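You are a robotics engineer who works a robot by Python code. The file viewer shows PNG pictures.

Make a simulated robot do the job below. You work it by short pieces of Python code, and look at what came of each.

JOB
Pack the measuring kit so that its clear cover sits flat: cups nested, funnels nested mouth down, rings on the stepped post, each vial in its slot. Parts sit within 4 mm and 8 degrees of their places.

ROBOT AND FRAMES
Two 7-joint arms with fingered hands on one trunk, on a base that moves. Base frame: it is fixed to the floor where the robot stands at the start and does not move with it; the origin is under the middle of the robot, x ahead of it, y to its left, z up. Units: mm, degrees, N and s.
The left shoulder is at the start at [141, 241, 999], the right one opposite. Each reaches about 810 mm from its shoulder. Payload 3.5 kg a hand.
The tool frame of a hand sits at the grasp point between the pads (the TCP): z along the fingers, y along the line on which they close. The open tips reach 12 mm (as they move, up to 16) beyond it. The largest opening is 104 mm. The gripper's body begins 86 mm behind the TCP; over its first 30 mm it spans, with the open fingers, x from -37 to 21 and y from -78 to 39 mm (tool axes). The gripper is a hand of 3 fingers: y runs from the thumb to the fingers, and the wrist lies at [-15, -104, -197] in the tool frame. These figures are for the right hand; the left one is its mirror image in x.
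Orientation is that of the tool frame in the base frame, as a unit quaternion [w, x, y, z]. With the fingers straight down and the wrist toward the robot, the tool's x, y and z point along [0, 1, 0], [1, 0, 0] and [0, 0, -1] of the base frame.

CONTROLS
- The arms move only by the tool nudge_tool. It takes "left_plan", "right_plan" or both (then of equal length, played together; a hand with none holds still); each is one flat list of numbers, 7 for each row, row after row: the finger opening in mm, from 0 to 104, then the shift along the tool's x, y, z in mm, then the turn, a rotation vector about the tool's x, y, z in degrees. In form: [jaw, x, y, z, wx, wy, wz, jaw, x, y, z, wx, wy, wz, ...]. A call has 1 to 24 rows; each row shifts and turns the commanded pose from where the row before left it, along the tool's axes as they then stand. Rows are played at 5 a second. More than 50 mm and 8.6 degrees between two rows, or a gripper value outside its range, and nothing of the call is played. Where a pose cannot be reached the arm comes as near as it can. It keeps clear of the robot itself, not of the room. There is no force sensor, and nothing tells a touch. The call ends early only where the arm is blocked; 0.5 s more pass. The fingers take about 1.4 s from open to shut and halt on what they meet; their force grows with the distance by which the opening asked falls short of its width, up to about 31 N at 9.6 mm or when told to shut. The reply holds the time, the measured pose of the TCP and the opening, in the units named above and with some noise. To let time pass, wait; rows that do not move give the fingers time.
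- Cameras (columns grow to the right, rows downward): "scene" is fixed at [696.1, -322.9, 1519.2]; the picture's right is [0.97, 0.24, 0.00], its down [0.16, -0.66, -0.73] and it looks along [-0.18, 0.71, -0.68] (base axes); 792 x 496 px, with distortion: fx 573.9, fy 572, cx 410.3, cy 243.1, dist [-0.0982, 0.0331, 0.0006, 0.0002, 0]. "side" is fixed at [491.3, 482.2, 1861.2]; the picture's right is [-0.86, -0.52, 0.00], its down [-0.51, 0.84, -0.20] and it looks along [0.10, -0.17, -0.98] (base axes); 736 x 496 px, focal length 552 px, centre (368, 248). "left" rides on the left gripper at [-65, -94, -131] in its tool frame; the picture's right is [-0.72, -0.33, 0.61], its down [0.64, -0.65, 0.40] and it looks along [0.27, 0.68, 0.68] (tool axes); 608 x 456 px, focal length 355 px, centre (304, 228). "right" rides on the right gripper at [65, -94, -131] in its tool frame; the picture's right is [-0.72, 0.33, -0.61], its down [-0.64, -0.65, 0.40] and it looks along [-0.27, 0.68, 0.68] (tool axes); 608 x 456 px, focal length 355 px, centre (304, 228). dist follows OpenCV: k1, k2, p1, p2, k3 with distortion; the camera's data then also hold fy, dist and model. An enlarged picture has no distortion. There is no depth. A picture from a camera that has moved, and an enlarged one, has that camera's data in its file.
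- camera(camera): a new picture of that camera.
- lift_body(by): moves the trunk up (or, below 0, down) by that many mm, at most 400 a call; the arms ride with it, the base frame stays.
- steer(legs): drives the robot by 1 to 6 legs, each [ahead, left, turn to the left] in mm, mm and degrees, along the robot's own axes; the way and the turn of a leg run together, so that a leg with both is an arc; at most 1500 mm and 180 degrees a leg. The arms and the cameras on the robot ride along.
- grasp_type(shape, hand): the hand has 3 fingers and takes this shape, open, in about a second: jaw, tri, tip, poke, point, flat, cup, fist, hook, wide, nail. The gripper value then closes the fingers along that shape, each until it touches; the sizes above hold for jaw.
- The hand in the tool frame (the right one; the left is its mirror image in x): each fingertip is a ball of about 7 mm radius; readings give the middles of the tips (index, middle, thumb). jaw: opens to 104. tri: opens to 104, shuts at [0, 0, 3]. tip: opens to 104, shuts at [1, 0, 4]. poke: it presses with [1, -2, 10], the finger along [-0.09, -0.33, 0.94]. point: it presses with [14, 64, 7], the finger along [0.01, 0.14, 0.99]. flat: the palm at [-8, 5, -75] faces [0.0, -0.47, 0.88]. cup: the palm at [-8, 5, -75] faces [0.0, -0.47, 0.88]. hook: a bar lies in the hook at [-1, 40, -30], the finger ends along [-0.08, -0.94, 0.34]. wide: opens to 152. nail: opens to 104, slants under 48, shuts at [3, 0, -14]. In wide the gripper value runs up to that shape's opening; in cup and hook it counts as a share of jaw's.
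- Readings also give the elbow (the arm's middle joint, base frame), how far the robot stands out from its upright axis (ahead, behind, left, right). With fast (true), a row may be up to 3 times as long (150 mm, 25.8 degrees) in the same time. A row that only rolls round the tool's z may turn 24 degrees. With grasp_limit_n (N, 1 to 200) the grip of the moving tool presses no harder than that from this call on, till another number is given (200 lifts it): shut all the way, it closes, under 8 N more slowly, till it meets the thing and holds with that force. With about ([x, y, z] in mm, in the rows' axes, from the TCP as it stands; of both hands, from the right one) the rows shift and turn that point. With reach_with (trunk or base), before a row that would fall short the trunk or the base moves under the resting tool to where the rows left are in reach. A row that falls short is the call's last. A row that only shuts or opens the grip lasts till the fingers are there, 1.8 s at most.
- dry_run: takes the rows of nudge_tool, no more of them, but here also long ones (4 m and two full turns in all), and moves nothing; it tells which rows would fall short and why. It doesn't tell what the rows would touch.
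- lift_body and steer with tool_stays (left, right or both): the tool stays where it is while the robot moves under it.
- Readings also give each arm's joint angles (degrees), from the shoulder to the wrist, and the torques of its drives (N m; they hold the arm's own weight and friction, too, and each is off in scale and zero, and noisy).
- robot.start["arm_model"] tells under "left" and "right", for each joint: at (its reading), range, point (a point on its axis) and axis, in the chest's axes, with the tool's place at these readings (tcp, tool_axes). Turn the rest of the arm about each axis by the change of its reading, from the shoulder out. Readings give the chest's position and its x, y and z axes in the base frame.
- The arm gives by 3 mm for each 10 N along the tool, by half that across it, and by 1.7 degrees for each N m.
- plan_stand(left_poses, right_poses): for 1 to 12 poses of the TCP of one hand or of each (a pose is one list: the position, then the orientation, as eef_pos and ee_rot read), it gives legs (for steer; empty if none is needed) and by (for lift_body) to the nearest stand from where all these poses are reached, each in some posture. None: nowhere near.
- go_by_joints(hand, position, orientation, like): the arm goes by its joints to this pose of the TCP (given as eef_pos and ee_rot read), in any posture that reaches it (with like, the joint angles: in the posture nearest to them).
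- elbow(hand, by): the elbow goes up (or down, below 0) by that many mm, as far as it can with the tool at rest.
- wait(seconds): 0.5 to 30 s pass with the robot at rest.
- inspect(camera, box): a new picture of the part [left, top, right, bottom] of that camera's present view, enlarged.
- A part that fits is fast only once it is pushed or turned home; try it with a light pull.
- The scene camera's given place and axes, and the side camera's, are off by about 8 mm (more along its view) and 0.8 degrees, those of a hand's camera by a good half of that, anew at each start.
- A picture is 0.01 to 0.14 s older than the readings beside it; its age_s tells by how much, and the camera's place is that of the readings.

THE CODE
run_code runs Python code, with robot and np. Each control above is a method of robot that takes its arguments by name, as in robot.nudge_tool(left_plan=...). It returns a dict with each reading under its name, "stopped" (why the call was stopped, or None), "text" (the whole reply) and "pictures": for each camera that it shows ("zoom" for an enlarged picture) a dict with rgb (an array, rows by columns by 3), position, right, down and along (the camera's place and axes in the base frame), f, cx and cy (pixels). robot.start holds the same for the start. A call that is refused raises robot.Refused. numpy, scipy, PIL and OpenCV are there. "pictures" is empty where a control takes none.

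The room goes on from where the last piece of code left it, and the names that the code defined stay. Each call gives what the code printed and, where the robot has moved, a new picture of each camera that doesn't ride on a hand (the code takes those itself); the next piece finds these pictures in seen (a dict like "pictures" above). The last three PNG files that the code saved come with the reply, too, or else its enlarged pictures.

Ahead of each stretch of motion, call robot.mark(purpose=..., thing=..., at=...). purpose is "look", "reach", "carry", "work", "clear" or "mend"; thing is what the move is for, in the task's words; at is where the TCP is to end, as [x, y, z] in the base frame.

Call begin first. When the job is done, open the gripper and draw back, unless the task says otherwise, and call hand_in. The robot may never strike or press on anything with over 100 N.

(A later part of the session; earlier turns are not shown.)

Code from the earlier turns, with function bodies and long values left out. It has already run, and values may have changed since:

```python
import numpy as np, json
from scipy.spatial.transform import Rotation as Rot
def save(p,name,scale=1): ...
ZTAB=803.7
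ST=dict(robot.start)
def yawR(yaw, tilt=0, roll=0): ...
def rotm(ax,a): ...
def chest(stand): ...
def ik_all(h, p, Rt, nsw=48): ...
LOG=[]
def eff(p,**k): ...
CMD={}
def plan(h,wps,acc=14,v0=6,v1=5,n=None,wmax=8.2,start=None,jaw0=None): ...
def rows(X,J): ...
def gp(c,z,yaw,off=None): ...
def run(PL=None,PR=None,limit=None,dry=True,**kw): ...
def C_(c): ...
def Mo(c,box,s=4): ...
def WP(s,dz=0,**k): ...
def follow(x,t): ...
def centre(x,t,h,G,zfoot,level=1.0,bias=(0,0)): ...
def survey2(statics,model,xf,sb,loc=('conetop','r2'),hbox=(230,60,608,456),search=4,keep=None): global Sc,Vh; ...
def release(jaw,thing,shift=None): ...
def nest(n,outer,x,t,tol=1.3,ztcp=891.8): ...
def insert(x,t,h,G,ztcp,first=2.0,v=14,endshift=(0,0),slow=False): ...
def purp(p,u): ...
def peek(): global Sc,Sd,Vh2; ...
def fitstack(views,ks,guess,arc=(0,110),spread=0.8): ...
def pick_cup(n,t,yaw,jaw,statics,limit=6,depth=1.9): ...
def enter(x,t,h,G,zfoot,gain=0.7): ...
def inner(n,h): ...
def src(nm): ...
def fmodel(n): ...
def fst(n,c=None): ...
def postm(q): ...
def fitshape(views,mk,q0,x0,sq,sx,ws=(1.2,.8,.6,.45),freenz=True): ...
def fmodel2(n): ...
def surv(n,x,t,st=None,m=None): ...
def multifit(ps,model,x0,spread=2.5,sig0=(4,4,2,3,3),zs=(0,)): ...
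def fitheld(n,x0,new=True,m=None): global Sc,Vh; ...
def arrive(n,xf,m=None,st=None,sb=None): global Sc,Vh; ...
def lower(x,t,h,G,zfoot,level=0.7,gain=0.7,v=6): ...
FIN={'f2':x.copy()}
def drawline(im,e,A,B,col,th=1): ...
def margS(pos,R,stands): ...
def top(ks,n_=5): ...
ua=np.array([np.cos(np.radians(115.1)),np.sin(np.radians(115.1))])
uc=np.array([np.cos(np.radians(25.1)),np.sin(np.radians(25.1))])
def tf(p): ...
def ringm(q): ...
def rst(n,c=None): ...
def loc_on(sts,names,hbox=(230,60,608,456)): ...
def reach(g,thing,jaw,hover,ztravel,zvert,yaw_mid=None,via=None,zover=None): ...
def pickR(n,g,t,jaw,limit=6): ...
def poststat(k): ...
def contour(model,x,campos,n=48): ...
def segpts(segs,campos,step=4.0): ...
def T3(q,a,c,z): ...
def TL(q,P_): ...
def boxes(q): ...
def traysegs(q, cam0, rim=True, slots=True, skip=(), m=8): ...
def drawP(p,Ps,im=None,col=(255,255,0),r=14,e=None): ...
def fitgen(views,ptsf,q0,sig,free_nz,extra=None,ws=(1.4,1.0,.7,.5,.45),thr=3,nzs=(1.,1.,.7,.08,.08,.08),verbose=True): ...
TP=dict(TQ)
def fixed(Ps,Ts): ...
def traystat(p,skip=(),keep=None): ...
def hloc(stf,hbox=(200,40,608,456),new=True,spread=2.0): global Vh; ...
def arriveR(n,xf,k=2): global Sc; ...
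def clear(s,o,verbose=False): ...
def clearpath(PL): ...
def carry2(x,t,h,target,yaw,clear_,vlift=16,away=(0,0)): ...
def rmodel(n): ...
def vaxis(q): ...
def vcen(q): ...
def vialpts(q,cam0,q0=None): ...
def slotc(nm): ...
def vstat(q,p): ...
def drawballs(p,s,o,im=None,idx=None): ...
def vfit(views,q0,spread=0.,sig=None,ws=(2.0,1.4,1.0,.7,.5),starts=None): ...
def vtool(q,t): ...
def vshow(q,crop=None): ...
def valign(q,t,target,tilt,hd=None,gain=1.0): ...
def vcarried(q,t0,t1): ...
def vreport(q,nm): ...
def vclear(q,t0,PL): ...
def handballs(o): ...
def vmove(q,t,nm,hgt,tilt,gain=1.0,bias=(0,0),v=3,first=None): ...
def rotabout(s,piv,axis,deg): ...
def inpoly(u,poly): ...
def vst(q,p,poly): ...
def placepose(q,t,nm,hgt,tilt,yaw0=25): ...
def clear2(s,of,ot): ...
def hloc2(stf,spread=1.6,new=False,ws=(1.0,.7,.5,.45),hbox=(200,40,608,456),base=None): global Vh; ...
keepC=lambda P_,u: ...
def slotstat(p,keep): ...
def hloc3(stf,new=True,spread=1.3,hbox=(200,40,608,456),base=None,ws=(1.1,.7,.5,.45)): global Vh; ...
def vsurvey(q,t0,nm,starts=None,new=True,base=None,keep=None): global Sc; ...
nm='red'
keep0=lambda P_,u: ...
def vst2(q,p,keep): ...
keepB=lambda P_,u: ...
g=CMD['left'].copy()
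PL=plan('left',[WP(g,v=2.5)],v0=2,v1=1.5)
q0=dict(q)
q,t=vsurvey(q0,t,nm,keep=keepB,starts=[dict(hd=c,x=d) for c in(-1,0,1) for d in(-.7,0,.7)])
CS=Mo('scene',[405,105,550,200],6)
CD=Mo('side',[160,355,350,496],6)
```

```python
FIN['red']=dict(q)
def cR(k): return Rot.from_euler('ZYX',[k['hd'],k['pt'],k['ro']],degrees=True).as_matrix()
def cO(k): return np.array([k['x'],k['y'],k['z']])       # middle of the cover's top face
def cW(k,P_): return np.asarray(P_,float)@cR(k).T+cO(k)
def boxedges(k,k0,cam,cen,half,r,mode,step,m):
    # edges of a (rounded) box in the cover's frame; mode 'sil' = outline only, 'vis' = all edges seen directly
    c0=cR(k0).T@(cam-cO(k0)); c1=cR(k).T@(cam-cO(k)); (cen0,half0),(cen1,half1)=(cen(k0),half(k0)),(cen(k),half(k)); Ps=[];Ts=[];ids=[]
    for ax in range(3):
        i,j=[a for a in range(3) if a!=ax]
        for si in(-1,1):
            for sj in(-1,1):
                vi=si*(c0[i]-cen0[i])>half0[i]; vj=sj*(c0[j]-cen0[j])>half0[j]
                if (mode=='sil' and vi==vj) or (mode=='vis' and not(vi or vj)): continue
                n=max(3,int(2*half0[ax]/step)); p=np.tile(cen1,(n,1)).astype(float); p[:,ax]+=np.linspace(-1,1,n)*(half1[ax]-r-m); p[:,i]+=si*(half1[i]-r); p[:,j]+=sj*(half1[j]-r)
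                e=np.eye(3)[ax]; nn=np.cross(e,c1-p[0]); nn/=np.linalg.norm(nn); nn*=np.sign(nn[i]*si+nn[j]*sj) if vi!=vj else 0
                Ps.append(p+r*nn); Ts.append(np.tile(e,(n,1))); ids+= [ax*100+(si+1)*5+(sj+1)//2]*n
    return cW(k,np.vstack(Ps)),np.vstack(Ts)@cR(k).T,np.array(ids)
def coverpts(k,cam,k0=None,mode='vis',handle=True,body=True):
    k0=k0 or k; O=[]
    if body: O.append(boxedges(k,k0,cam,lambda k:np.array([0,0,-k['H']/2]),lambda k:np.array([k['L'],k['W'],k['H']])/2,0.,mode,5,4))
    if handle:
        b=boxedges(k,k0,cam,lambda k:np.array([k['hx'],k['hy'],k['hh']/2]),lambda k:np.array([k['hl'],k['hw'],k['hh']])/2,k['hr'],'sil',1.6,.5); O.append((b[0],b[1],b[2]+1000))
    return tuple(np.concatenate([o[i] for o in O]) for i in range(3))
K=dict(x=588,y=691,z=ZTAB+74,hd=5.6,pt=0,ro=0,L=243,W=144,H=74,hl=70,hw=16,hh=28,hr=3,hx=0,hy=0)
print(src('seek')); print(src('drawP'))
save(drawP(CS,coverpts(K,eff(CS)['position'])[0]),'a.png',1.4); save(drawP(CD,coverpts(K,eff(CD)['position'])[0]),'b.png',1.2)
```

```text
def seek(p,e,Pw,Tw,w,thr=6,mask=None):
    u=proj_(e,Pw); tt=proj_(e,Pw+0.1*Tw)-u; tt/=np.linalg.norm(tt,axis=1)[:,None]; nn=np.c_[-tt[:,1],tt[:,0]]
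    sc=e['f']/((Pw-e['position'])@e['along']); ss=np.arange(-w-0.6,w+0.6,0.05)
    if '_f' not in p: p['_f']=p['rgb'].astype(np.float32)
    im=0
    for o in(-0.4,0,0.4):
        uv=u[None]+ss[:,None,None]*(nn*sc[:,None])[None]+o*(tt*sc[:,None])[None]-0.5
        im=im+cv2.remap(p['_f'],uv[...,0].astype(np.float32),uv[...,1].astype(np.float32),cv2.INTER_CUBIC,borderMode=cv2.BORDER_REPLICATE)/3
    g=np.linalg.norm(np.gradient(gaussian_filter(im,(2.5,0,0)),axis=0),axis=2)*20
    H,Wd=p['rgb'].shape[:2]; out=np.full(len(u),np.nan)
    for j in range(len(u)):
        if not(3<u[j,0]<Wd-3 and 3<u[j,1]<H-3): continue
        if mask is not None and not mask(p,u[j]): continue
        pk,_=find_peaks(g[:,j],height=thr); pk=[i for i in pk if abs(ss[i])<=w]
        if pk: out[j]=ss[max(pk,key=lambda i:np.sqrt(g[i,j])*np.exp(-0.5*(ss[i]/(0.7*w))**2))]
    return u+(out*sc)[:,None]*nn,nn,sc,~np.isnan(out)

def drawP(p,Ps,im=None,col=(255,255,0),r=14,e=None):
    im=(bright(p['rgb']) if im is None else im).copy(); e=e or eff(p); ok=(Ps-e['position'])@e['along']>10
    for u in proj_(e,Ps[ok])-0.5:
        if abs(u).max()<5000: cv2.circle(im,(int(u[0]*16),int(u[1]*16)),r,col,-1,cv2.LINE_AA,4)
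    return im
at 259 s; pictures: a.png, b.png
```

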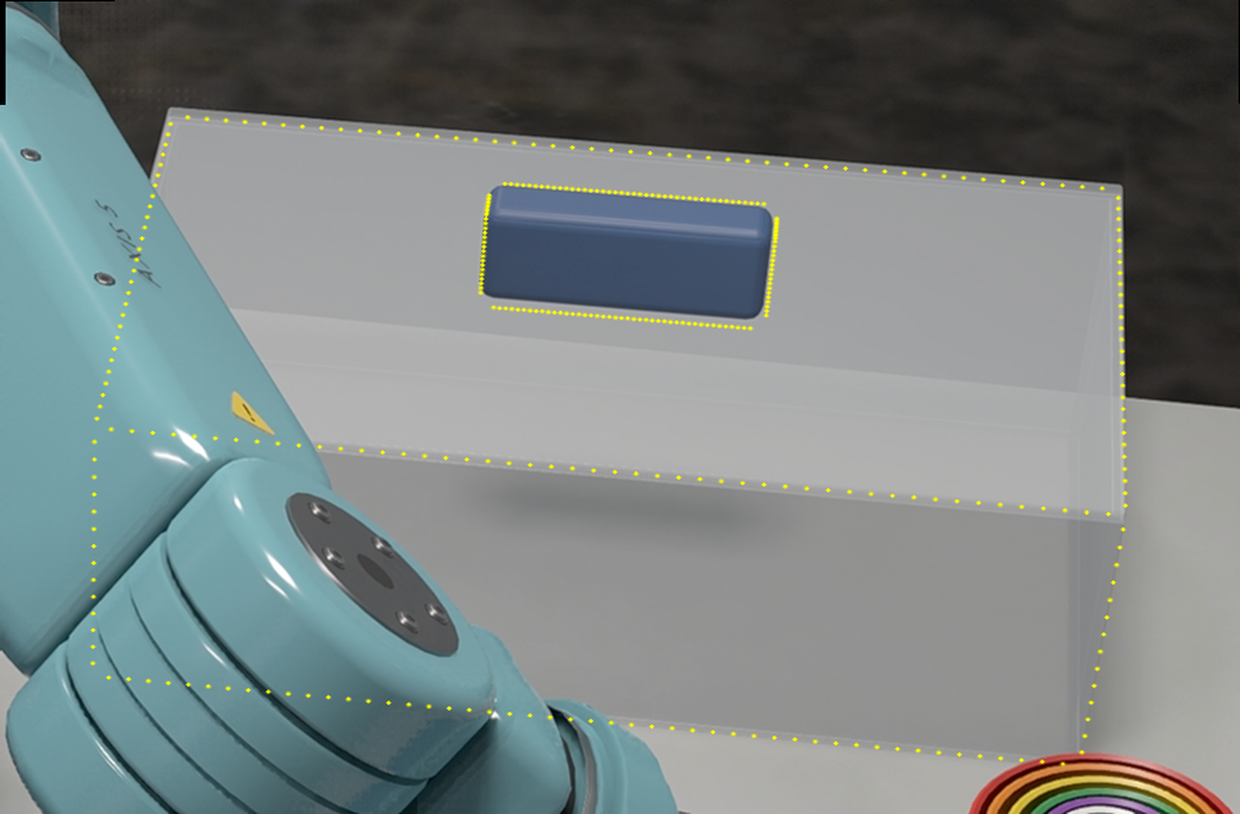

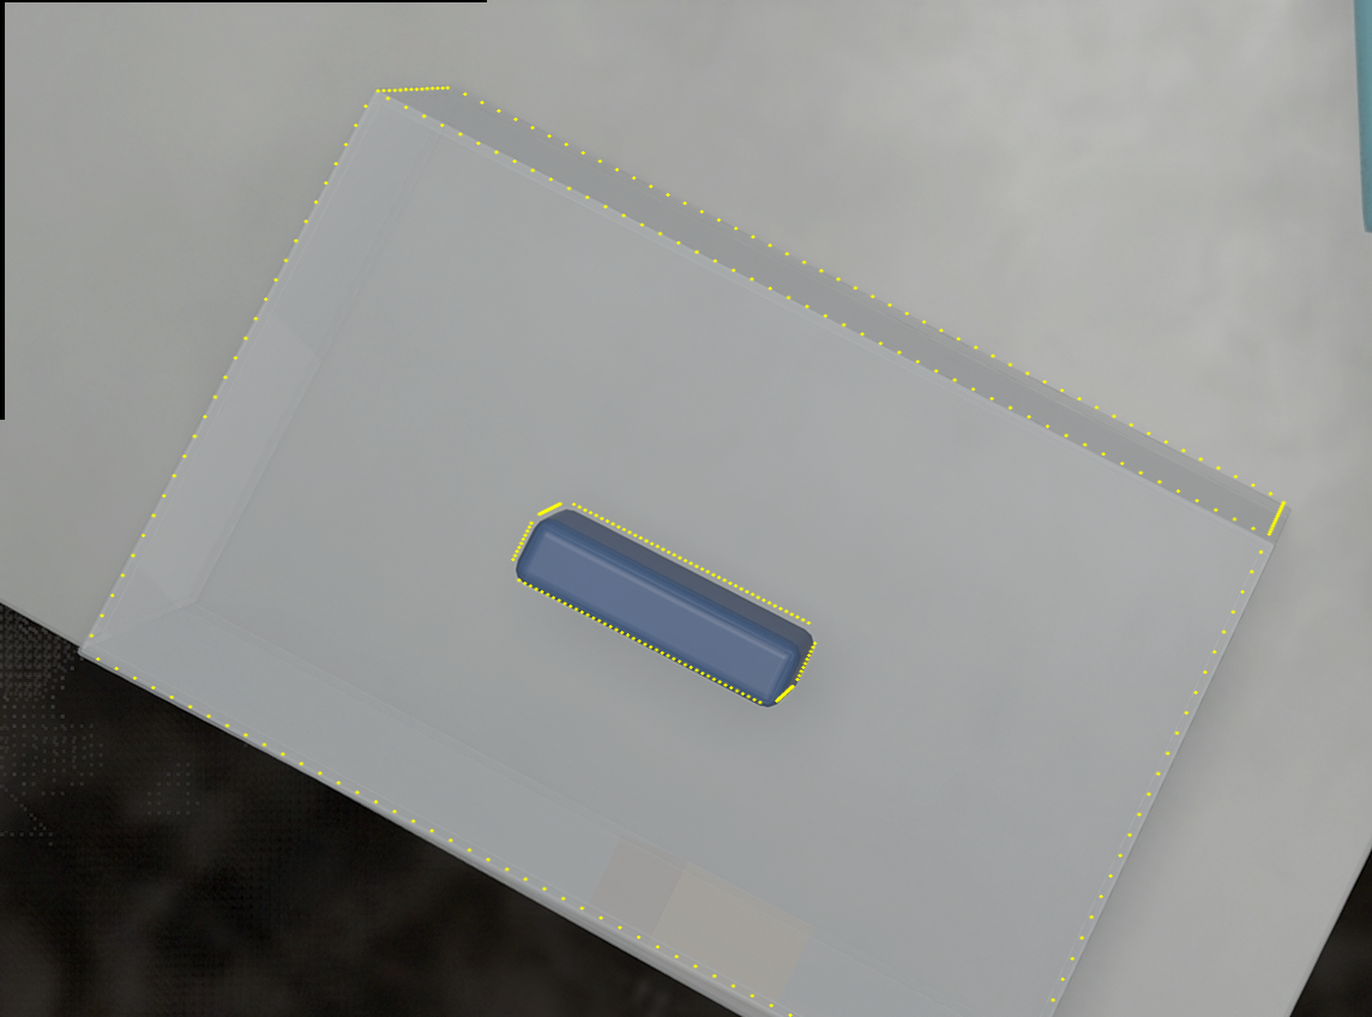

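```python
def tie(k): k=dict(k); k['z']=ZTAB+k['H']; return k
K0=dict(K); K0.update(x=587.3,y=691.8,hd=5.2,L=245,W=145,H=74.5,hw=15,hh=27,hl=68); K0=tie(K0)
best=[]
for d in [{},dict(H=1.),dict(H=-1),dict(L=1.5,W=1.5),dict(L=-1.5,W=-1.5)]:
    k1=dict(K0)
    for a,b in d.items(): k1[a]+=b
    k,_,sc=fitgen([CS,CD],lambda k,c,i:coverpts(tie(k),c,tie(k1),mode='sil'),k1,dict(x=3,y=3,hd=1,L=4,W=4,H=3,hl=3,hw=3,hh=3,hr=1,hx=.3,hy=.3),[],ws=(2,1.4,1,.7,.5),thr=2); best.append((sc,tie(k)))
best.sort(key=lambda a:-a[0]); K=best[0][1]
save(drawP(CS,coverpts(K,eff(CS)['position'])[0]),'a.png',1.4); save(drawP(CD,coverpts(K,eff(CD)['position'])[0]),'b.png',1.2)
```

```text
{'x': 587.09, 'y': 691.49, 'hd': 5.12, 'L': 244.79, 'W': 145.34, 'H': 75.4, 'hl': 69.78, 'hw': 15.76, 'hh': 26.14, 'hr': 4.2, 'hx': 0.17, 'hy': 0.28} ['285/318', '277/318'] 527 dnz []
{'x': 587.07, 'y': 691.48, 'hd': 5.11, 'L': 244.83, 'W': 145.34, 'H': 75.4, 'hl': 69.78, 'hw': 15.75, 'hh': 26.14, 'hr': 4.2, 'hx': 0.18, 'hy': 0.28} ['294/320', '277/320'] 534 dnz []
{'x': 587.1, 'y': 691.49, 'hd': 5.12, 'L': 244.78, 'W': 145.34, 'H': 75.4, 'hl': 69.78, 'hw': 15.76, 'hh': 26.14, 'hr': 4.2, 'hx': 0.16, 'hy': 0.28} ['287/318', '276/318'] 529 dnz []
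{'x': 587.09, 'y': 691.49, 'hd': 5.12, 'L': 244.79, 'W': 145.34, 'H': 75.4, 'hl': 69.78, 'hw': 15.76, 'hh': 26.14, 'hr': 4.2, 'hx': 0.17, 'hy': 0.28} ['288/318', '276/318'] 529 dnz []
{'x': 587.1, 'y': 691.5, 'hd': 5.12, 'L': 244.79, 'W': 145.32, 'H': 75.4, 'hl': 69.78, 'hw': 15.76, 'hh': 26.13, 'hr': 4.2, 'hx': 0.16, 'hy': 0.27} ['282/314', '269/314'] 518 dnz []
at 259 s; pictures: a.png, b.png
```

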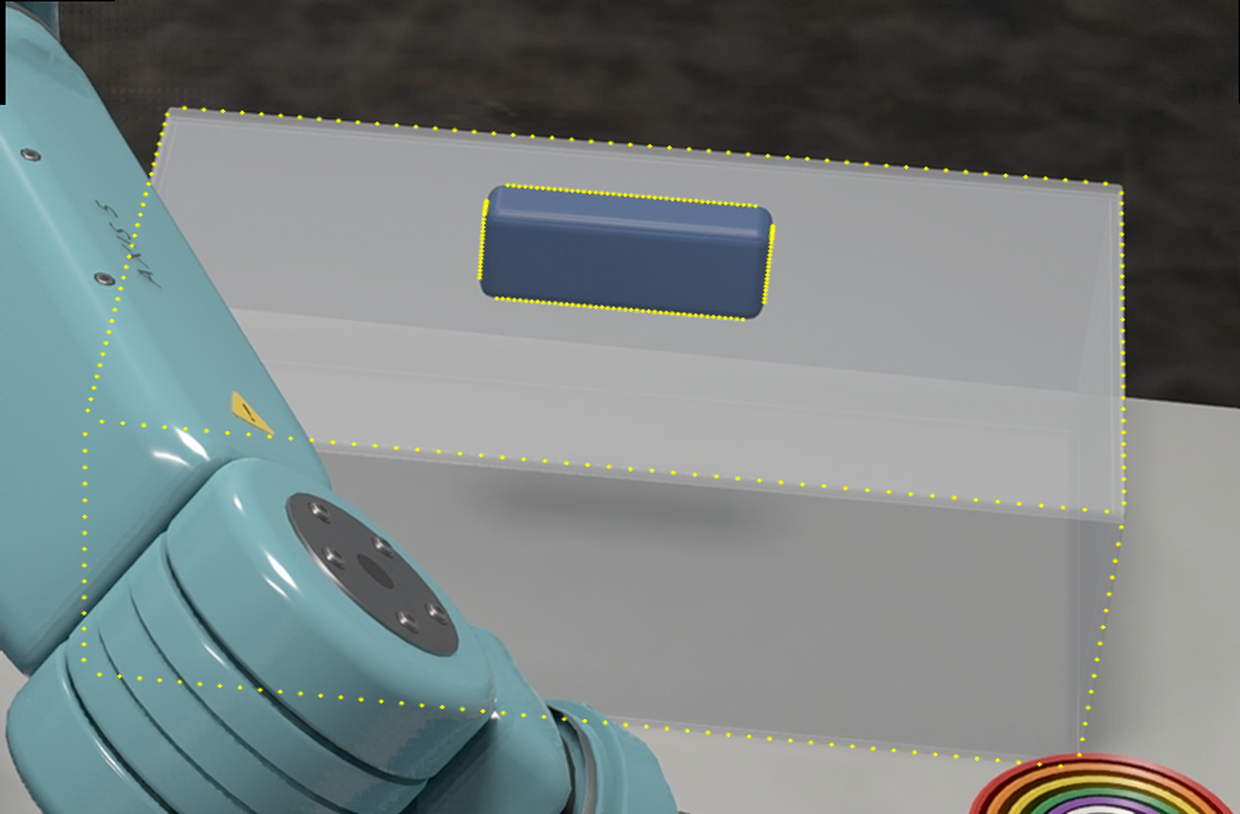

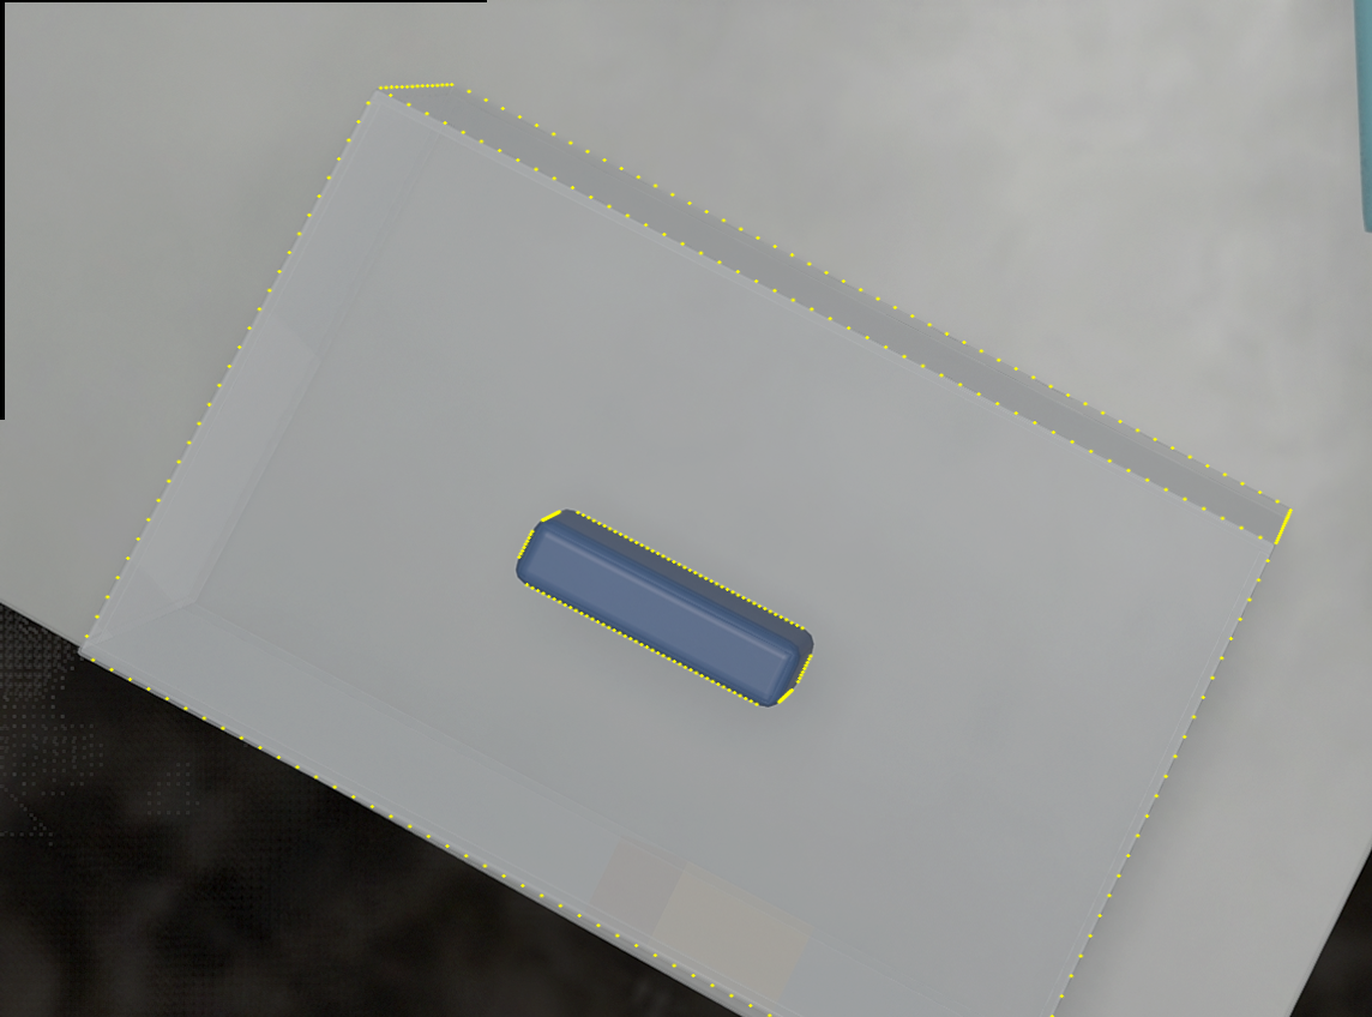

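```python
CMD['left'][:3]=t[:3]; c=CMD['left'].copy()
hc=cW(K,[K['hx'],K['hy'],0]); g=np.r_[gp(hc,K['z']+15.5,K['hd']+90,off=[0,-1.5,0]),K['hd']+90,0,0]; print(g)
up=c.copy(); up[2]=875; up[:2]+=-10*uc
mid=np.r_[632,520,932,62,4,0]
ov=g.copy(); ov[2]=945
wps=[WP(up,v=20,r=25),WP(mid,jaw=44,v=45,r=60),WP(ov,jaw=44,v=45,r=28),WP(g,26,v=14)]
PL=plan('left',wps,v0=4,v1=4); print(len(PL[1]),clearpath(PL)); print(np.round(PL[0],1),PL[1])
stand=tuple(ST['robot x, y, heading'])
print([round(float(margS(s[:3],yawR(*s[3:]),[stand])[0][0])) for s in list(PL[0])+[g]])
print(robot.dry_run(left_plan=rows(*PL))['text'])
TC=T3(TP,0,(TP['Cf']-TP['Cn'])/2,0); print(TC)
for u in np.linspace(0,1,6):
    s=np.r_[g[:2]+u*(TC[:2]-g[:2]),990,g[3]+u*(25.1-g[3]),0,0]; m,Q=margS(s[:3],yawR(*s[3:]),[stand]); print(s,m.round(),Q.round())
print(margS([TC[0],TC[1],902],yawR(25.1),[stand]))
```

```text
[587.1  693.28 892.67  95.11   0.     0.  ]
13 {'wall': (213.7, 0, 19), 'cups': (23.9, 3, 13), 'funnel': (6.7, 0, 19), 'post': (45.7, 0, 3)}
[[700.7 401.  826.9  27.2  12.   -2.1]
 [699.  400.2 836.3  27.2  12.   -2.1]
 [695.3 398.7 855.5  27.3  11.9  -2.1]
 [686.9 407.6 878.   30.2  11.3  -1.9]
 [673.6 434.2 892.3  37.8   9.5  -1.4]
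 [660.2 461.8 905.1  45.6   7.8  -1. ]
 [646.9 490.3 917.4  53.4   6.   -0.5]
 [634.2 522.2 927.4  61.3   4.5  -0.2]
 [622.4 558.4 934.3  69.2   3.2  -0. ]
 [611.4 599.4 938.   77.2   2.2   0. ]
 [600.6 641.1 941.1  85.1   1.2   0. ]
 [591.8 675.3 942.8  91.7   0.4   0. ]
 [587.5 691.9 929.9  94.9   0.    0. ]
 [587.1 693.3 918.7  95.1   0.    0. ]] [22, 22, 44, 44, 44, 44, 44, 44, 44, 44, 44, 44, 44]
[27, 26, 25, 25, 20, 14, 9, 15, 17, 26, 24, 26, 26, 27, 28]
every row is in reach
left fingertips at the last pose, as now bent (base frame): [[594.0, 710.0, 913.0], [577.0, 710.0, 913.0], [589.0, 672.0, 915.0]]
[737.33 424.91   0.  ]
[587.1  693.28 990.    95.11   0.     0.  ] [23.] [[ 20. 124.  -3.  82.  87. -92.  91.]]
[617.14 639.6  990.    81.11   0.     0.  ] [20.] [[ 19. 127.  -1.  90.  90. -86.  88.]]
[647.19 585.93 990.    67.11   0.     0.  ] [11.] [[ 16. 136.  -3.  95.  98. -73.  83.]]
[677.24 532.26 990.    53.11   0.     0.  ] [10.] [[ 150.   72. -104.   97.   67. -105.   72.]]
[707.28 478.58 990.    39.1    0.     0.  ] [17.] [[ 147.   67. -102.   97.   71.  -98.   67.]]
[737.33 424.91 990.    25.1    0.     0.  ] [24.] [[143.  62. -99.  94.  75. -91.  59.]]
(array([32.89]), array([[ 137.11,   66.47, -105.48,  102.98,   68.79,  -81.64,   66.44]]))
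at 259 s; pictures: scene, side
```

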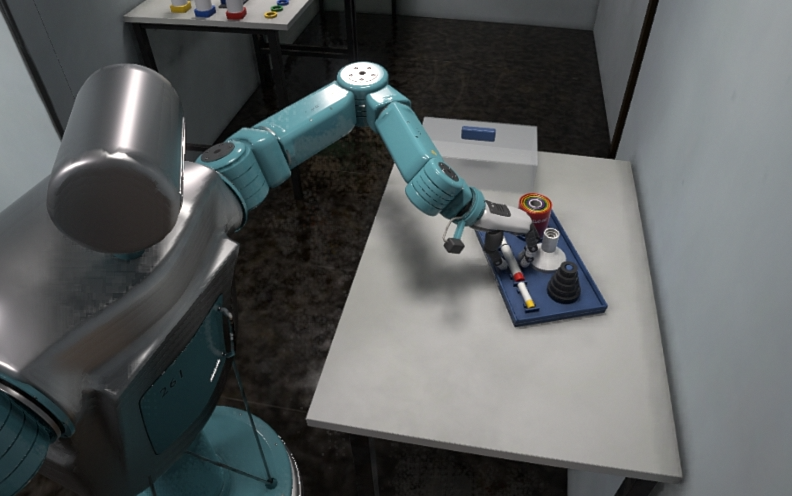

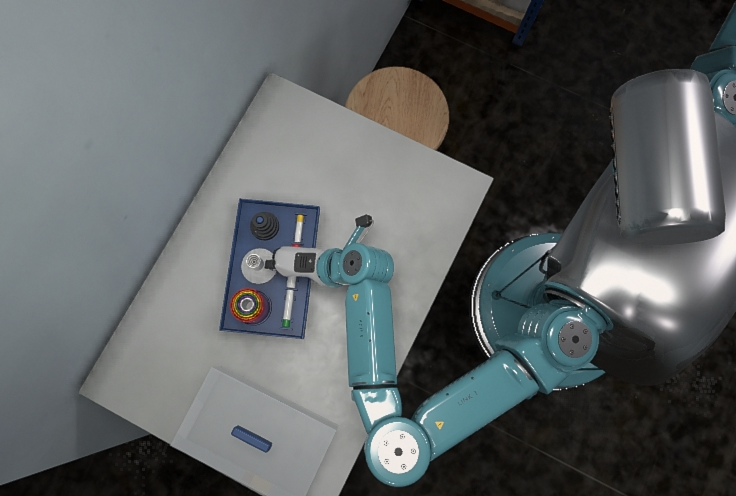

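```python
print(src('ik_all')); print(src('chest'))
print([(j['range']) for j in robot.start['arm_model']['left']['joints']] if 'joints' in robot.start['arm_model']['left'] else robot.start['arm_model']['left'])
def family(s,stand,n=48):
    tc,Rc=chest(stand); Q,m,EL,W_,d,dm=ik_all('left',np.array([(s[:3]-tc)@Rc]),np.array([Rc.T@yawR(*s[3:])]),n)
    return Q[0],m[0].min(-1),EL[0]@Rc.T+tc
for s in [g,np.r_[g[:2],990,g[3:]],np.r_[647,586,990,67,0,0],np.r_[677,532,990,53,0,0]]:
    Q,m,EL=family(s,stand,24); print('pose',s)
    for q_,m_,e_ in zip(Q,m,EL if len(EL)==len(Q) else np.resize(EL,(len(Q),3))):
        if m_>0 and q_[5]<0: print('    ',np.round(q_),round(m_),np.round(e_))
```

```text
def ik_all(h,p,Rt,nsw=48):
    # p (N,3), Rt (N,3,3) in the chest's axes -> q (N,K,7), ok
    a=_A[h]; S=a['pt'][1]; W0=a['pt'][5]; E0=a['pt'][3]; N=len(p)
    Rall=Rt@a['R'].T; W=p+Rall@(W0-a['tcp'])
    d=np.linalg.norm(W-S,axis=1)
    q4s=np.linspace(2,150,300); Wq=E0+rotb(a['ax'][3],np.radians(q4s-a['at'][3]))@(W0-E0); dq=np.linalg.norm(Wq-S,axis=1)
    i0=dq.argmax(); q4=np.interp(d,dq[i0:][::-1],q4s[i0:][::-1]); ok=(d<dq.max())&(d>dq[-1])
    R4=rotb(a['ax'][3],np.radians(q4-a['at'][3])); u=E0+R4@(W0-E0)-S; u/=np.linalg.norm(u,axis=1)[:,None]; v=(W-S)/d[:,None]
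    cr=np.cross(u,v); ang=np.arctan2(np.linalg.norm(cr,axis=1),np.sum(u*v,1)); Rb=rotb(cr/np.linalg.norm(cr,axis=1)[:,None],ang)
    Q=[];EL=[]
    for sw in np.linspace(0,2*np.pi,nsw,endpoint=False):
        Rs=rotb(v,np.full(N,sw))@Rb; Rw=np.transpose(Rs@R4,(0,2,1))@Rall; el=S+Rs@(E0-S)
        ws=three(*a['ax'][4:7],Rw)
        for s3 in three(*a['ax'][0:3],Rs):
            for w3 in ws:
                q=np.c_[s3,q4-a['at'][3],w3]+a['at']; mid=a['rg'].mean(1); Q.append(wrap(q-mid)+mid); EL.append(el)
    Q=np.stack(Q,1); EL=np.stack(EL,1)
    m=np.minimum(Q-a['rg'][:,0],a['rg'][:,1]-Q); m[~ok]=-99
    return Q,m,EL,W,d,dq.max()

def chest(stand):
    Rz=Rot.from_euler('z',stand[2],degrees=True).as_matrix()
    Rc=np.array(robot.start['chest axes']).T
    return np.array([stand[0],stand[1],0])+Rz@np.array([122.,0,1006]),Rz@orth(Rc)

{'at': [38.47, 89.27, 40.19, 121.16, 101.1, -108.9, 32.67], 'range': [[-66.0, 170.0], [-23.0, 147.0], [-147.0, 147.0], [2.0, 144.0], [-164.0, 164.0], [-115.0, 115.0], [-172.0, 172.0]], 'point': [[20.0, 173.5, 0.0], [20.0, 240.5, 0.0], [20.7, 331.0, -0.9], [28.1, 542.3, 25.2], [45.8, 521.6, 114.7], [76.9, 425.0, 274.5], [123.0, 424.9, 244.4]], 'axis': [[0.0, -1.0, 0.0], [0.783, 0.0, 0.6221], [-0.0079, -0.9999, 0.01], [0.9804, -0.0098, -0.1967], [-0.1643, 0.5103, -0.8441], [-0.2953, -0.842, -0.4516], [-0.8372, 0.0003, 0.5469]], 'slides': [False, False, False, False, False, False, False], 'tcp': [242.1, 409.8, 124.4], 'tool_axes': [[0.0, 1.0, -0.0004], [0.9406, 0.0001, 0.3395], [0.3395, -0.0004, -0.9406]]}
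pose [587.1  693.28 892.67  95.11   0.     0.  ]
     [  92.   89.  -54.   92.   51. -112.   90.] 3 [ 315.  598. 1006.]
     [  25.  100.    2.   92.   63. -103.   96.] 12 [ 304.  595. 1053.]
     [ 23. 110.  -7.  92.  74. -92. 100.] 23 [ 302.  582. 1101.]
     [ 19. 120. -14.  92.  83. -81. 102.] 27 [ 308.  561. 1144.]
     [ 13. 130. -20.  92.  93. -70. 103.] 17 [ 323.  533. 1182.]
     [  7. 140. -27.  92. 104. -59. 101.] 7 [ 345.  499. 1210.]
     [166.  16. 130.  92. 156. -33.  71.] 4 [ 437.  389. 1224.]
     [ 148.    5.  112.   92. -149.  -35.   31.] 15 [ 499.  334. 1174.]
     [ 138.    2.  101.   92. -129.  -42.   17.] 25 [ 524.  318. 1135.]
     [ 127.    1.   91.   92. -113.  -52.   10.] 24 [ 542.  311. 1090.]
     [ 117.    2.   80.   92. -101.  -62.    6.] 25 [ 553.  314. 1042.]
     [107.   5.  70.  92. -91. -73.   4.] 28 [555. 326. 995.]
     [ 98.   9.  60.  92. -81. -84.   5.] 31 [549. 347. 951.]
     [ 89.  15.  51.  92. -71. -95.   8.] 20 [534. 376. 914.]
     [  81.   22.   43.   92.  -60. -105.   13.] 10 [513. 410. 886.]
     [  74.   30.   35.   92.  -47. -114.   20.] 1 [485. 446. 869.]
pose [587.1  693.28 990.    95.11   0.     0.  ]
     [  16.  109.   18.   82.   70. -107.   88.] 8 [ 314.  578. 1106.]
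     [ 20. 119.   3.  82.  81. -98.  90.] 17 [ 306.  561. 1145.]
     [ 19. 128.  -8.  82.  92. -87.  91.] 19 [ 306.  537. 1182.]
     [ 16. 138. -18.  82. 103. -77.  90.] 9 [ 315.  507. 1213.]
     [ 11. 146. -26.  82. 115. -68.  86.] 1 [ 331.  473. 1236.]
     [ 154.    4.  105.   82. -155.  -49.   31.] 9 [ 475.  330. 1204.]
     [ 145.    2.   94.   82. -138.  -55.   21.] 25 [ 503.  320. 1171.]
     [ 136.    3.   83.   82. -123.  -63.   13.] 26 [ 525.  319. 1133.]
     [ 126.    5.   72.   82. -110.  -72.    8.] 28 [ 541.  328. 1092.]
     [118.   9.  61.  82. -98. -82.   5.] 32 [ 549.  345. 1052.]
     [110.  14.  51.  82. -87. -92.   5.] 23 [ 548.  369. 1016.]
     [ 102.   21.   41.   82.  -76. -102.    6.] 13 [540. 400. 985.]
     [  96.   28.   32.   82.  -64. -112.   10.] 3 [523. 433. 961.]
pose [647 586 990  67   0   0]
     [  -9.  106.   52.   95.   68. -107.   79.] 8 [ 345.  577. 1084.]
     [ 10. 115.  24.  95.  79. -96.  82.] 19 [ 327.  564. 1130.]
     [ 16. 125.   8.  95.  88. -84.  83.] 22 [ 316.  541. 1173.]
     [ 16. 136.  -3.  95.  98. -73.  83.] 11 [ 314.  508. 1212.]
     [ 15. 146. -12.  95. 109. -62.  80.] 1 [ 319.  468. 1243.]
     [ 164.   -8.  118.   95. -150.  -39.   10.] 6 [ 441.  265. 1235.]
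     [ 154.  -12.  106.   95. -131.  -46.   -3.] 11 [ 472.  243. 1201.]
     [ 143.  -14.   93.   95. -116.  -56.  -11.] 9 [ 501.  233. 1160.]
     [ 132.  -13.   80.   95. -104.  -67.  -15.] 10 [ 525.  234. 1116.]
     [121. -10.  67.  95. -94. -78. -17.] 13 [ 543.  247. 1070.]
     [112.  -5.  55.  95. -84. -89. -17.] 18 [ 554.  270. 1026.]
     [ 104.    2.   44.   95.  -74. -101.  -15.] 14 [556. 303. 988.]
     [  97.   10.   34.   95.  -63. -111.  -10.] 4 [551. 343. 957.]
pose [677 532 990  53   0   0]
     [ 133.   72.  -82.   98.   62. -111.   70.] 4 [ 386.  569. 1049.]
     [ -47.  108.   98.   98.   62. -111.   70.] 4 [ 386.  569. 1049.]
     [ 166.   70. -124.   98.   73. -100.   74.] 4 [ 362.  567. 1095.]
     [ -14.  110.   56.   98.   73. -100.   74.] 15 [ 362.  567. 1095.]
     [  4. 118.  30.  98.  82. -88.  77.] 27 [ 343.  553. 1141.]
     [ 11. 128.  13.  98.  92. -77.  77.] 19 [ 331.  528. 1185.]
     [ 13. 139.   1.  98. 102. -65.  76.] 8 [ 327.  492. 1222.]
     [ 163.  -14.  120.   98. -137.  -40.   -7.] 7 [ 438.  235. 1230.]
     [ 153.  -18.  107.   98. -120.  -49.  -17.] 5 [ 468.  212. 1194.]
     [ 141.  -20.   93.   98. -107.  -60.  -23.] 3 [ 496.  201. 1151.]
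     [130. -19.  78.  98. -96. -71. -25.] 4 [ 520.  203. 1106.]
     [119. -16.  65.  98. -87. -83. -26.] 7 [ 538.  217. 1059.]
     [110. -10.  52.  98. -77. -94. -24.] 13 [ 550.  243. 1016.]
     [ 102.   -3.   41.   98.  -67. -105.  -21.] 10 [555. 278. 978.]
at 259 s; pictures: none, as the robot has not moved
```

```python
gl=g.copy(); gl[2]=992; gt=np.r_[TC[:2],992,25.1,0,0]; gd=gt.copy(); gd[2]=902
X=np.vstack([PL[0],g,gl]+[gl+(gt-gl)*u for u in np.linspace(0,1,8)[1:]]+[gd]); print(len(X)-1)
r=robot.dry_run(left_plan=rows(X,[44]*(len(X)-1))); print(r['text']); print({k:v for k,v in r.items() if k not in('text','pictures')})
print([ (np.round(l['left_joint angles']),np.round(l['left_elbow'])) for l in LOG if 'left_joint angles' in l and l['left_joint angles'][1]>88][:40])
```

```text
23
left hand would fall short: row 15, 16 (row 15: joint 1, 6 at its end (1 is at the shoulder); short by 31.0 mm and 0.0 degrees; another posture of the arm reaches the last pose; with reach_with the robot looks for a place from which the rows are in reach)
left fingertips at the last pose, as now bent (base frame): [[756.0, 423.0, 895.0], [750.0, 439.0, 895.0], [719.0, 416.0, 897.0]]
{'stopped': None, 'left hand would fall short': 'row 15, 16 (row 15: joint 1, 6 at its end (1 is at the shoulder); short by 31.0 mm and 0.0 degrees; another posture of the arm reaches the last pose; with reach_with the robot looks for a place from which the rows are in reach)', 'left fingertips at the last pose, as now bent (base frame)': [[756.0, 423.0, 895.0], [750.0, 439.0, 895.0], [719.0, 416.0, 897.0]]}
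[(array([  38.,   89.,   40.,  121.,  101., -109.,   33.]), array([ 246.,  719., 1021.])), (array([-34., 133.,  35.,  54., 105., -52.,  34.]), array([ 406.,  611., 1113.])), (array([-34., 133.,  35.,  54., 105., -52.,  34.]), array([ 406.,  611., 1113.])), (array([-34., 133.,  35.,  54., 105., -52.,  34.]), array([ 468.,  617., 1112.])), (array([-45., 141.,  33.,  44., 105., -52.,  50.]), array([ 507.,  582., 1083.])), (array([-45., 141.,  33.,  44., 105., -52.,  50.]), array([ 507.,  582., 1083.])), (array([-33., 135.,  32.,  58., 101., -53.,  47.]), array([ 472.,  609., 1121.])), (array([-33., 135.,  32.,  58., 101., -53.,  47.]), array([ 365.,  458., 1123.])), (array([-31., 130.,  32.,  67.,  99., -49.,  42.]), array([ 350.,  476., 1116.])), (array([-32., 130.,  31.,  67.,  98., -48.,  43.]), array([ 351.,  476., 1109.])), (array([-32., 130.,  31.,  67.,  98., -48.,  43.]), array([ 351.,  476., 1109.])), (array([-18., 125.,  33.,  75., 100., -55.,  32.]), array([ 307.,  496., 1131.])), (array([ 93.,  95., -61., 124., 114., -66., -27.]), array([ 186.,  573., 1014.])), (array([ 90.,  96., -64., 125., 113., -61., -29.]), array([ 184.,  575., 1013.])), (array([ 95., 101., -60., 117., 108., -66., -13.]), array([ 156.,  575., 1024.])), (array([ 95., 101., -59., 117., 108., -66., -13.]), array([ 156.,  575., 1024.])), (array([ 91., 103., -66., 119., 106., -57., -15.]), array([ 145.,  573., 1024.])), (array([ 91., 103., -66., 119., 106., -57., -15.]), array([ 145.,  573., 1024.])), (array([113., 134., -85., 120., 117., -70., -44.]), array([148., 547., 992.])), (array([114., 133., -89., 120., 115., -68., -45.]), array([151., 546., 984.])), (array([ 142.,   92., -127.,  138.,   21.,  -80.,   88.]), array([301., 596., 990.])), (array([ 141.,   94., -128.,  137.,   19.,  -76.,   89.]),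 array([291., 596., 979.])), (array([ 141.,   94., -128.,  137.,   19.,  -76.,   89.]), array([291., 596., 979.])), (array([ 140.,   95., -128.,  137.,   18.,  -74.,   89.]), array([288., 599., 979.])), (array([ 140.,   95., -128.,  137.,   18.,  -74.,   89.]), array([288., 599., 979.])), (array([ 139.,  102., -107.,  107.,  123.,  -90.,  -70.]), array([256., 601., 972.])), (array([ 137.,  102., -109.,  107.,  122.,  -88.,  -72.]), array([253., 599., 971.])), (array([ 137.,  102., -109.,  107.,  122.,  -88.,  -72.]), array([253., 599., 971.]))]
at 259 s; pictures: scene, side
```

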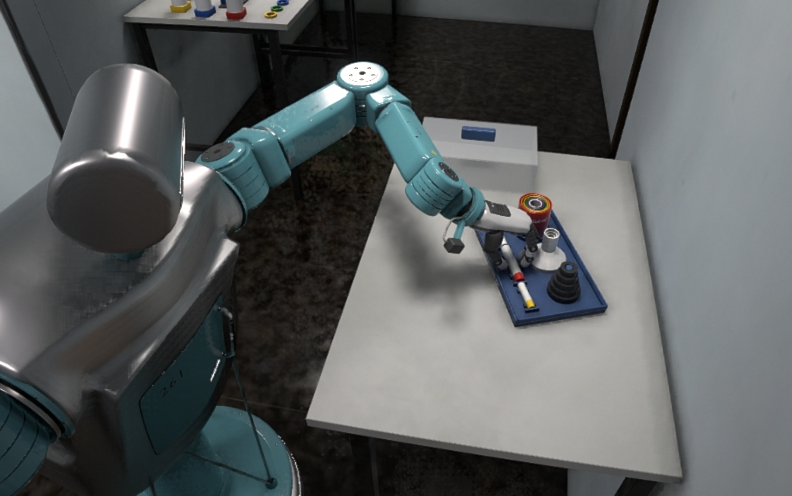

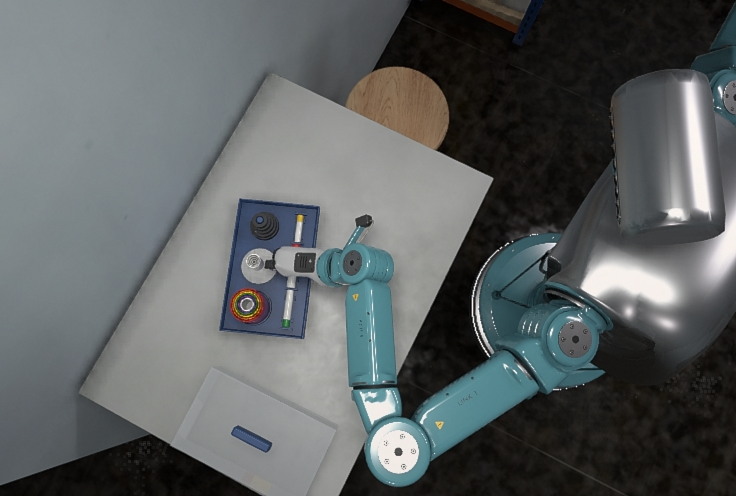

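```python
print(ST['trunk travel left (down, up)'],ST['stands out'],ST['chest position'],ST['chest axes'])
def margP(S_,stand,dz=0,n=48):
    tc,Rc=chest(stand); tc=tc+[0,0,dz]; S_=np.array(S_)
    Q,m,EL,W_,d,dm=ik_all('left',(S_[:,:3]-tc)@Rc,np.array([Rc.T@yawR(*s[3:]) for s in S_]),n)
    mm=m.copy(); mm[...,3]=np.minimum((144-Q[...,3])*1.5,(dm-d)[:,None]*0.8); mm=np.minimum(mm.min(-1),np.where(m.min(-1)<-90,-99,99))
    mm=np.where((Q[...,5]<0)&(Q[...,0]>50)&(Q[...,2]<-30)&(Q[...,1]<85),mm,-99); k=mm.argmax(1); return mm.max(1),Q[np.arange(len(S_)),k],(EL[np.arange(len(S_)),k]@Rc.T+tc)
path=[g,gl]+[gl+(gt-gl)*u for u in(.25,.5,.75,1)]+[gd]
for dz in(0,60,120):
    for h in(-5,5,15,25):
        print('dz',dz,'hd',h,[(y,int(margP(path,(92,y,h),dz)[0].min())) for y in(74,120,170,220,270)])
```

```text
[-98.0, 656.0] [620.0, 240.0, 591.0, 606.0] [212.8, 58.5, 1005.7] [[0.937, -0.0824, -0.3395], [0.0877, 0.9962, 0.0001], [0.3382, -0.0299, 0.9406]]
dz 0 hd -5 [(74, -33), (120, -23), (170, -9), (220, -10), (270, -9)]
dz 0 hd 5 [(74, 7), (120, 4), (170, 2), (220, 2), (270, 2)]
dz 0 hd 15 [(74, 16), (120, 15), (170, 12), (220, 10), (270, 8)]
dz 0 hd 25 [(74, 20), (120, 18), (170, 15), (220, 9), (270, 0)]
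dz 60 hd -5 [(74, -99), (120, -99), (170, -18), (220, -8), (270, -3)]
dz 60 hd 5 [(74, 12), (120, 10), (170, 8), (220, 8), (270, 8)]
dz 60 hd 15 [(74, 19), (120, 17), (170, 16), (220, 15), (270, 14)]
dz 60 hd 25 [(74, 22), (120, 19), (170, 18), (220, 13), (270, 5)]
dz 120 hd -5 [(74, -99), (120, -99), (170, -18), (220, 0), (270, 0)]
dz 120 hd 5 [(74, 15), (120, 12), (170, 11), (220, 10), (270, 10)]
dz 120 hd 15 [(74, 21), (120, 20), (170, 18), (220, 17), (270, 17)]
dz 120 hd 25 [(74, 24), (120, 21), (170, 20), (220, 15), (270, 7)]
at 259 s; pictures: none, as the robot has not moved
```

```python
for h in(15,20,25,30,35):
    m,Q,EL=margP(path,(92.2,74,h)); print(h,m.round())
m,Q,EL=margP(path,(92.2,74,22))
for s,q_,e_ in zip(path,Q,EL): print(np.round(s),np.round(q_),np.round(e_))
def rotb_(P_,deg,c=(92.2,74)):
    P_=np.array(P_,float); R_=rotm([0,0,1],np.radians(deg))[:2,:2]; P_[:2]=R_@(P_[:2]-c)+c; return P_
TURN=27
print('right',ST['right_eef_pos'],ST['right_elbow'],'->',rotb_(ST['right_eef_pos'],TURN),rotb_(ST['right_elbow'],TURN))
pre=rotb_(np.r_[g[:2],945,g[3]-TURN,0,0],-TURN); print(pre)
up=c.copy(); up[2]=905; up[:2]+=-8*uc; up[3]+=4
PL=plan('left',[WP(up,v=24,r=30),WP(pre,jaw=44,v=35)],v0=4,v1=8); print(len(PL[1]),clearpath(PL)); print(np.round(PL[0],1),PL[1])
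print(margP(PL[0],stand)[0].round()); print(robot.dry_run(left_plan=rows(*PL))['text'])
save(C_('side')['rgb'],'a.png',1.6)
```

```text
15 [21. 16. 20. 24. 29. 33. 41.]
20 [22. 17. 22. 26. 31. 35. 42.]
25 [24. 21. 25. 27. 32. 23. 32.]
30 [26.  7. 21. 25. 20.  5. 21.]
35 [ 10. -99.   3.   7.   1. -99.   5.]
[587. 693. 893.  95.   0.   0.] [ 134.   35. -117.   67.   76.  -93.   99.] [ 302.  582. 1094.]
[587. 693. 992.  95.   0.   0.] [ 146.   27. -128.   54.   90.  -94.   88.] [ 307.  545. 1151.]
[625. 626. 992.  78.   0.   0.] [ 147.   25. -123.   63.   89.  -89.   84.] [ 310.  537. 1158.]
[662. 559. 992.  60.   0.   0.] [ 141.   24. -109.   66.   82.  -88.   76.] [ 328.  534. 1141.]
[700. 492. 992.  43.   0.   0.] [ 137.   19. -101.   64.   80.  -84.   64.] [ 352.  514. 1129.]
[737. 425. 992.  25.   0.   0.] [132.  11. -92.  55.  79. -80.  49.] [ 382.  480. 1112.]
[737. 425. 902.  25.   0.   0.] [121.  15. -90.  67.  68. -76.  57.] [ 384.  508. 1059.]
right [469.3, -351.4, 1020.3] [208.7, -484.6, 1025.6] -> [ 621.33 -133.83 1020.3 ] [ 449.6  -370.83 1025.6 ]
[814.3  401.1  945.    68.11   0.     0.  ]
9 {'wall': (102.6, 8, 43), 'cups': (40.6, 0, 19), 'funnel': (5.7, 0, 19), 'post': (45.1, 0, 3)}
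[[700.7 401.  826.9  27.2  12.   -2.1]
 [700.  400.7 835.3  27.7  12.   -2.1]
 [698.  399.7 856.2  28.7  12.   -2.1]
 [696.  398.7 880.   30.   11.9  -2.1]
 [704.9 398.1 904.4  34.4  10.9  -1.9]
 [729.  398.6 916.8  42.1   8.4  -1.5]
 [754.1 399.4 925.1  49.7   6.   -1. ]
 [779.2 400.1 933.4  57.4   3.5  -0.6]
 [802.5 400.8 941.1  64.5   1.2  -0.2]
 [814.3 401.1 945.   68.1   0.    0. ]] [22, 22, 22, 44, 44, 44, 44, 44, 44]
[27. 27. 26. 25. 22. 22. 22. 23. 22. 20.]
every row is in reach
left fingertips at the last pose, as now bent (base frame): [[829.0, 413.0, 938.0], [814.0, 420.0, 938.0], [807.0, 382.0, 940.0]]
at 259 s; pictures: scene, side, a.png
```

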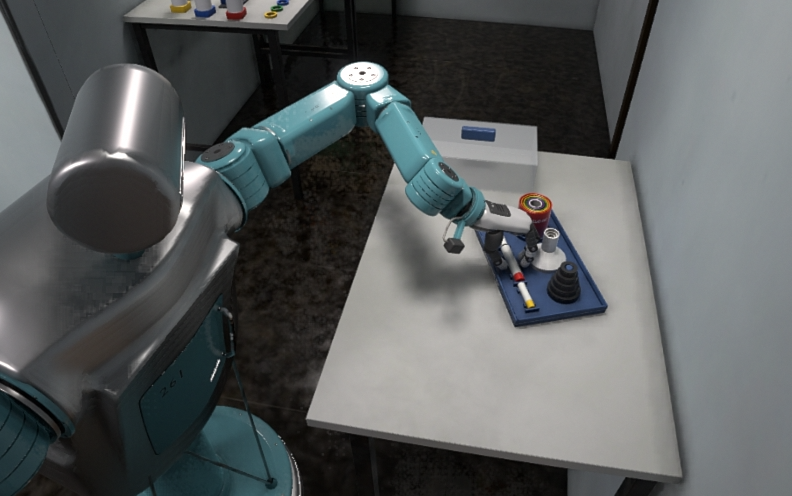

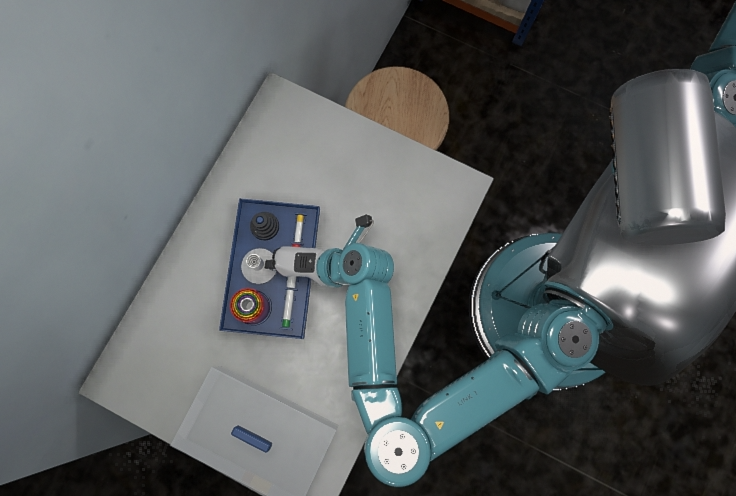

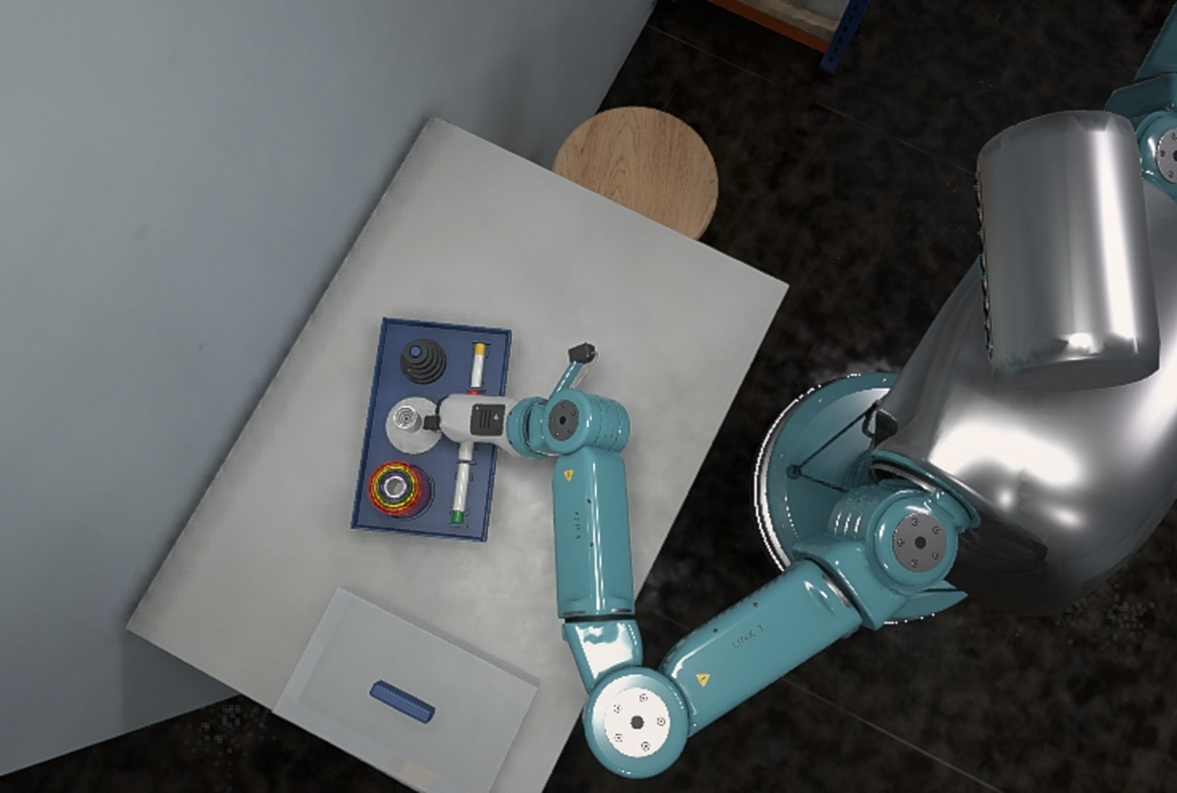

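```python
TURN=25
def rotS(s,deg): s=rotb_(s,deg); s[3]+=deg; return s
pre=rotS(np.r_[g[:2],940,g[3],0,0],-TURN); print(pre)
PL=plan('left',[WP(up,v=24,r=30),WP(pre,jaw=44,v=35)],v0=4,v1=8); print(len(PL[1]),clearpath(PL))
X=np.vstack([PL[0]]+[rotS(s,-TURN) for s in [g,(g+gl)/2,gl]+[gl+(gt-gl)*u for u in np.linspace(0,1,9)[1:]]+[(gt+gd)/2,gd]]); print(len(X)-1)
print(robot.dry_run(left_plan=rows(X,[44]*(len(X)-1)))['text'])
```

```text
[802.45 426.1  940.    70.11   0.     0.  ]
9 {'wall': (108.5, 8, 43), 'cups': (40.6, 0, 19), 'funnel': (5.7, 0, 19), 'post': (45.1, 0, 3)}
22
every row is in reach
left fingertips at the last pose, as now bent (base frame): [[842.0, 110.0, 894.0], [843.0, 127.0, 894.0], [805.0, 118.0, 896.0]]
at 259 s; pictures: scene, side
```

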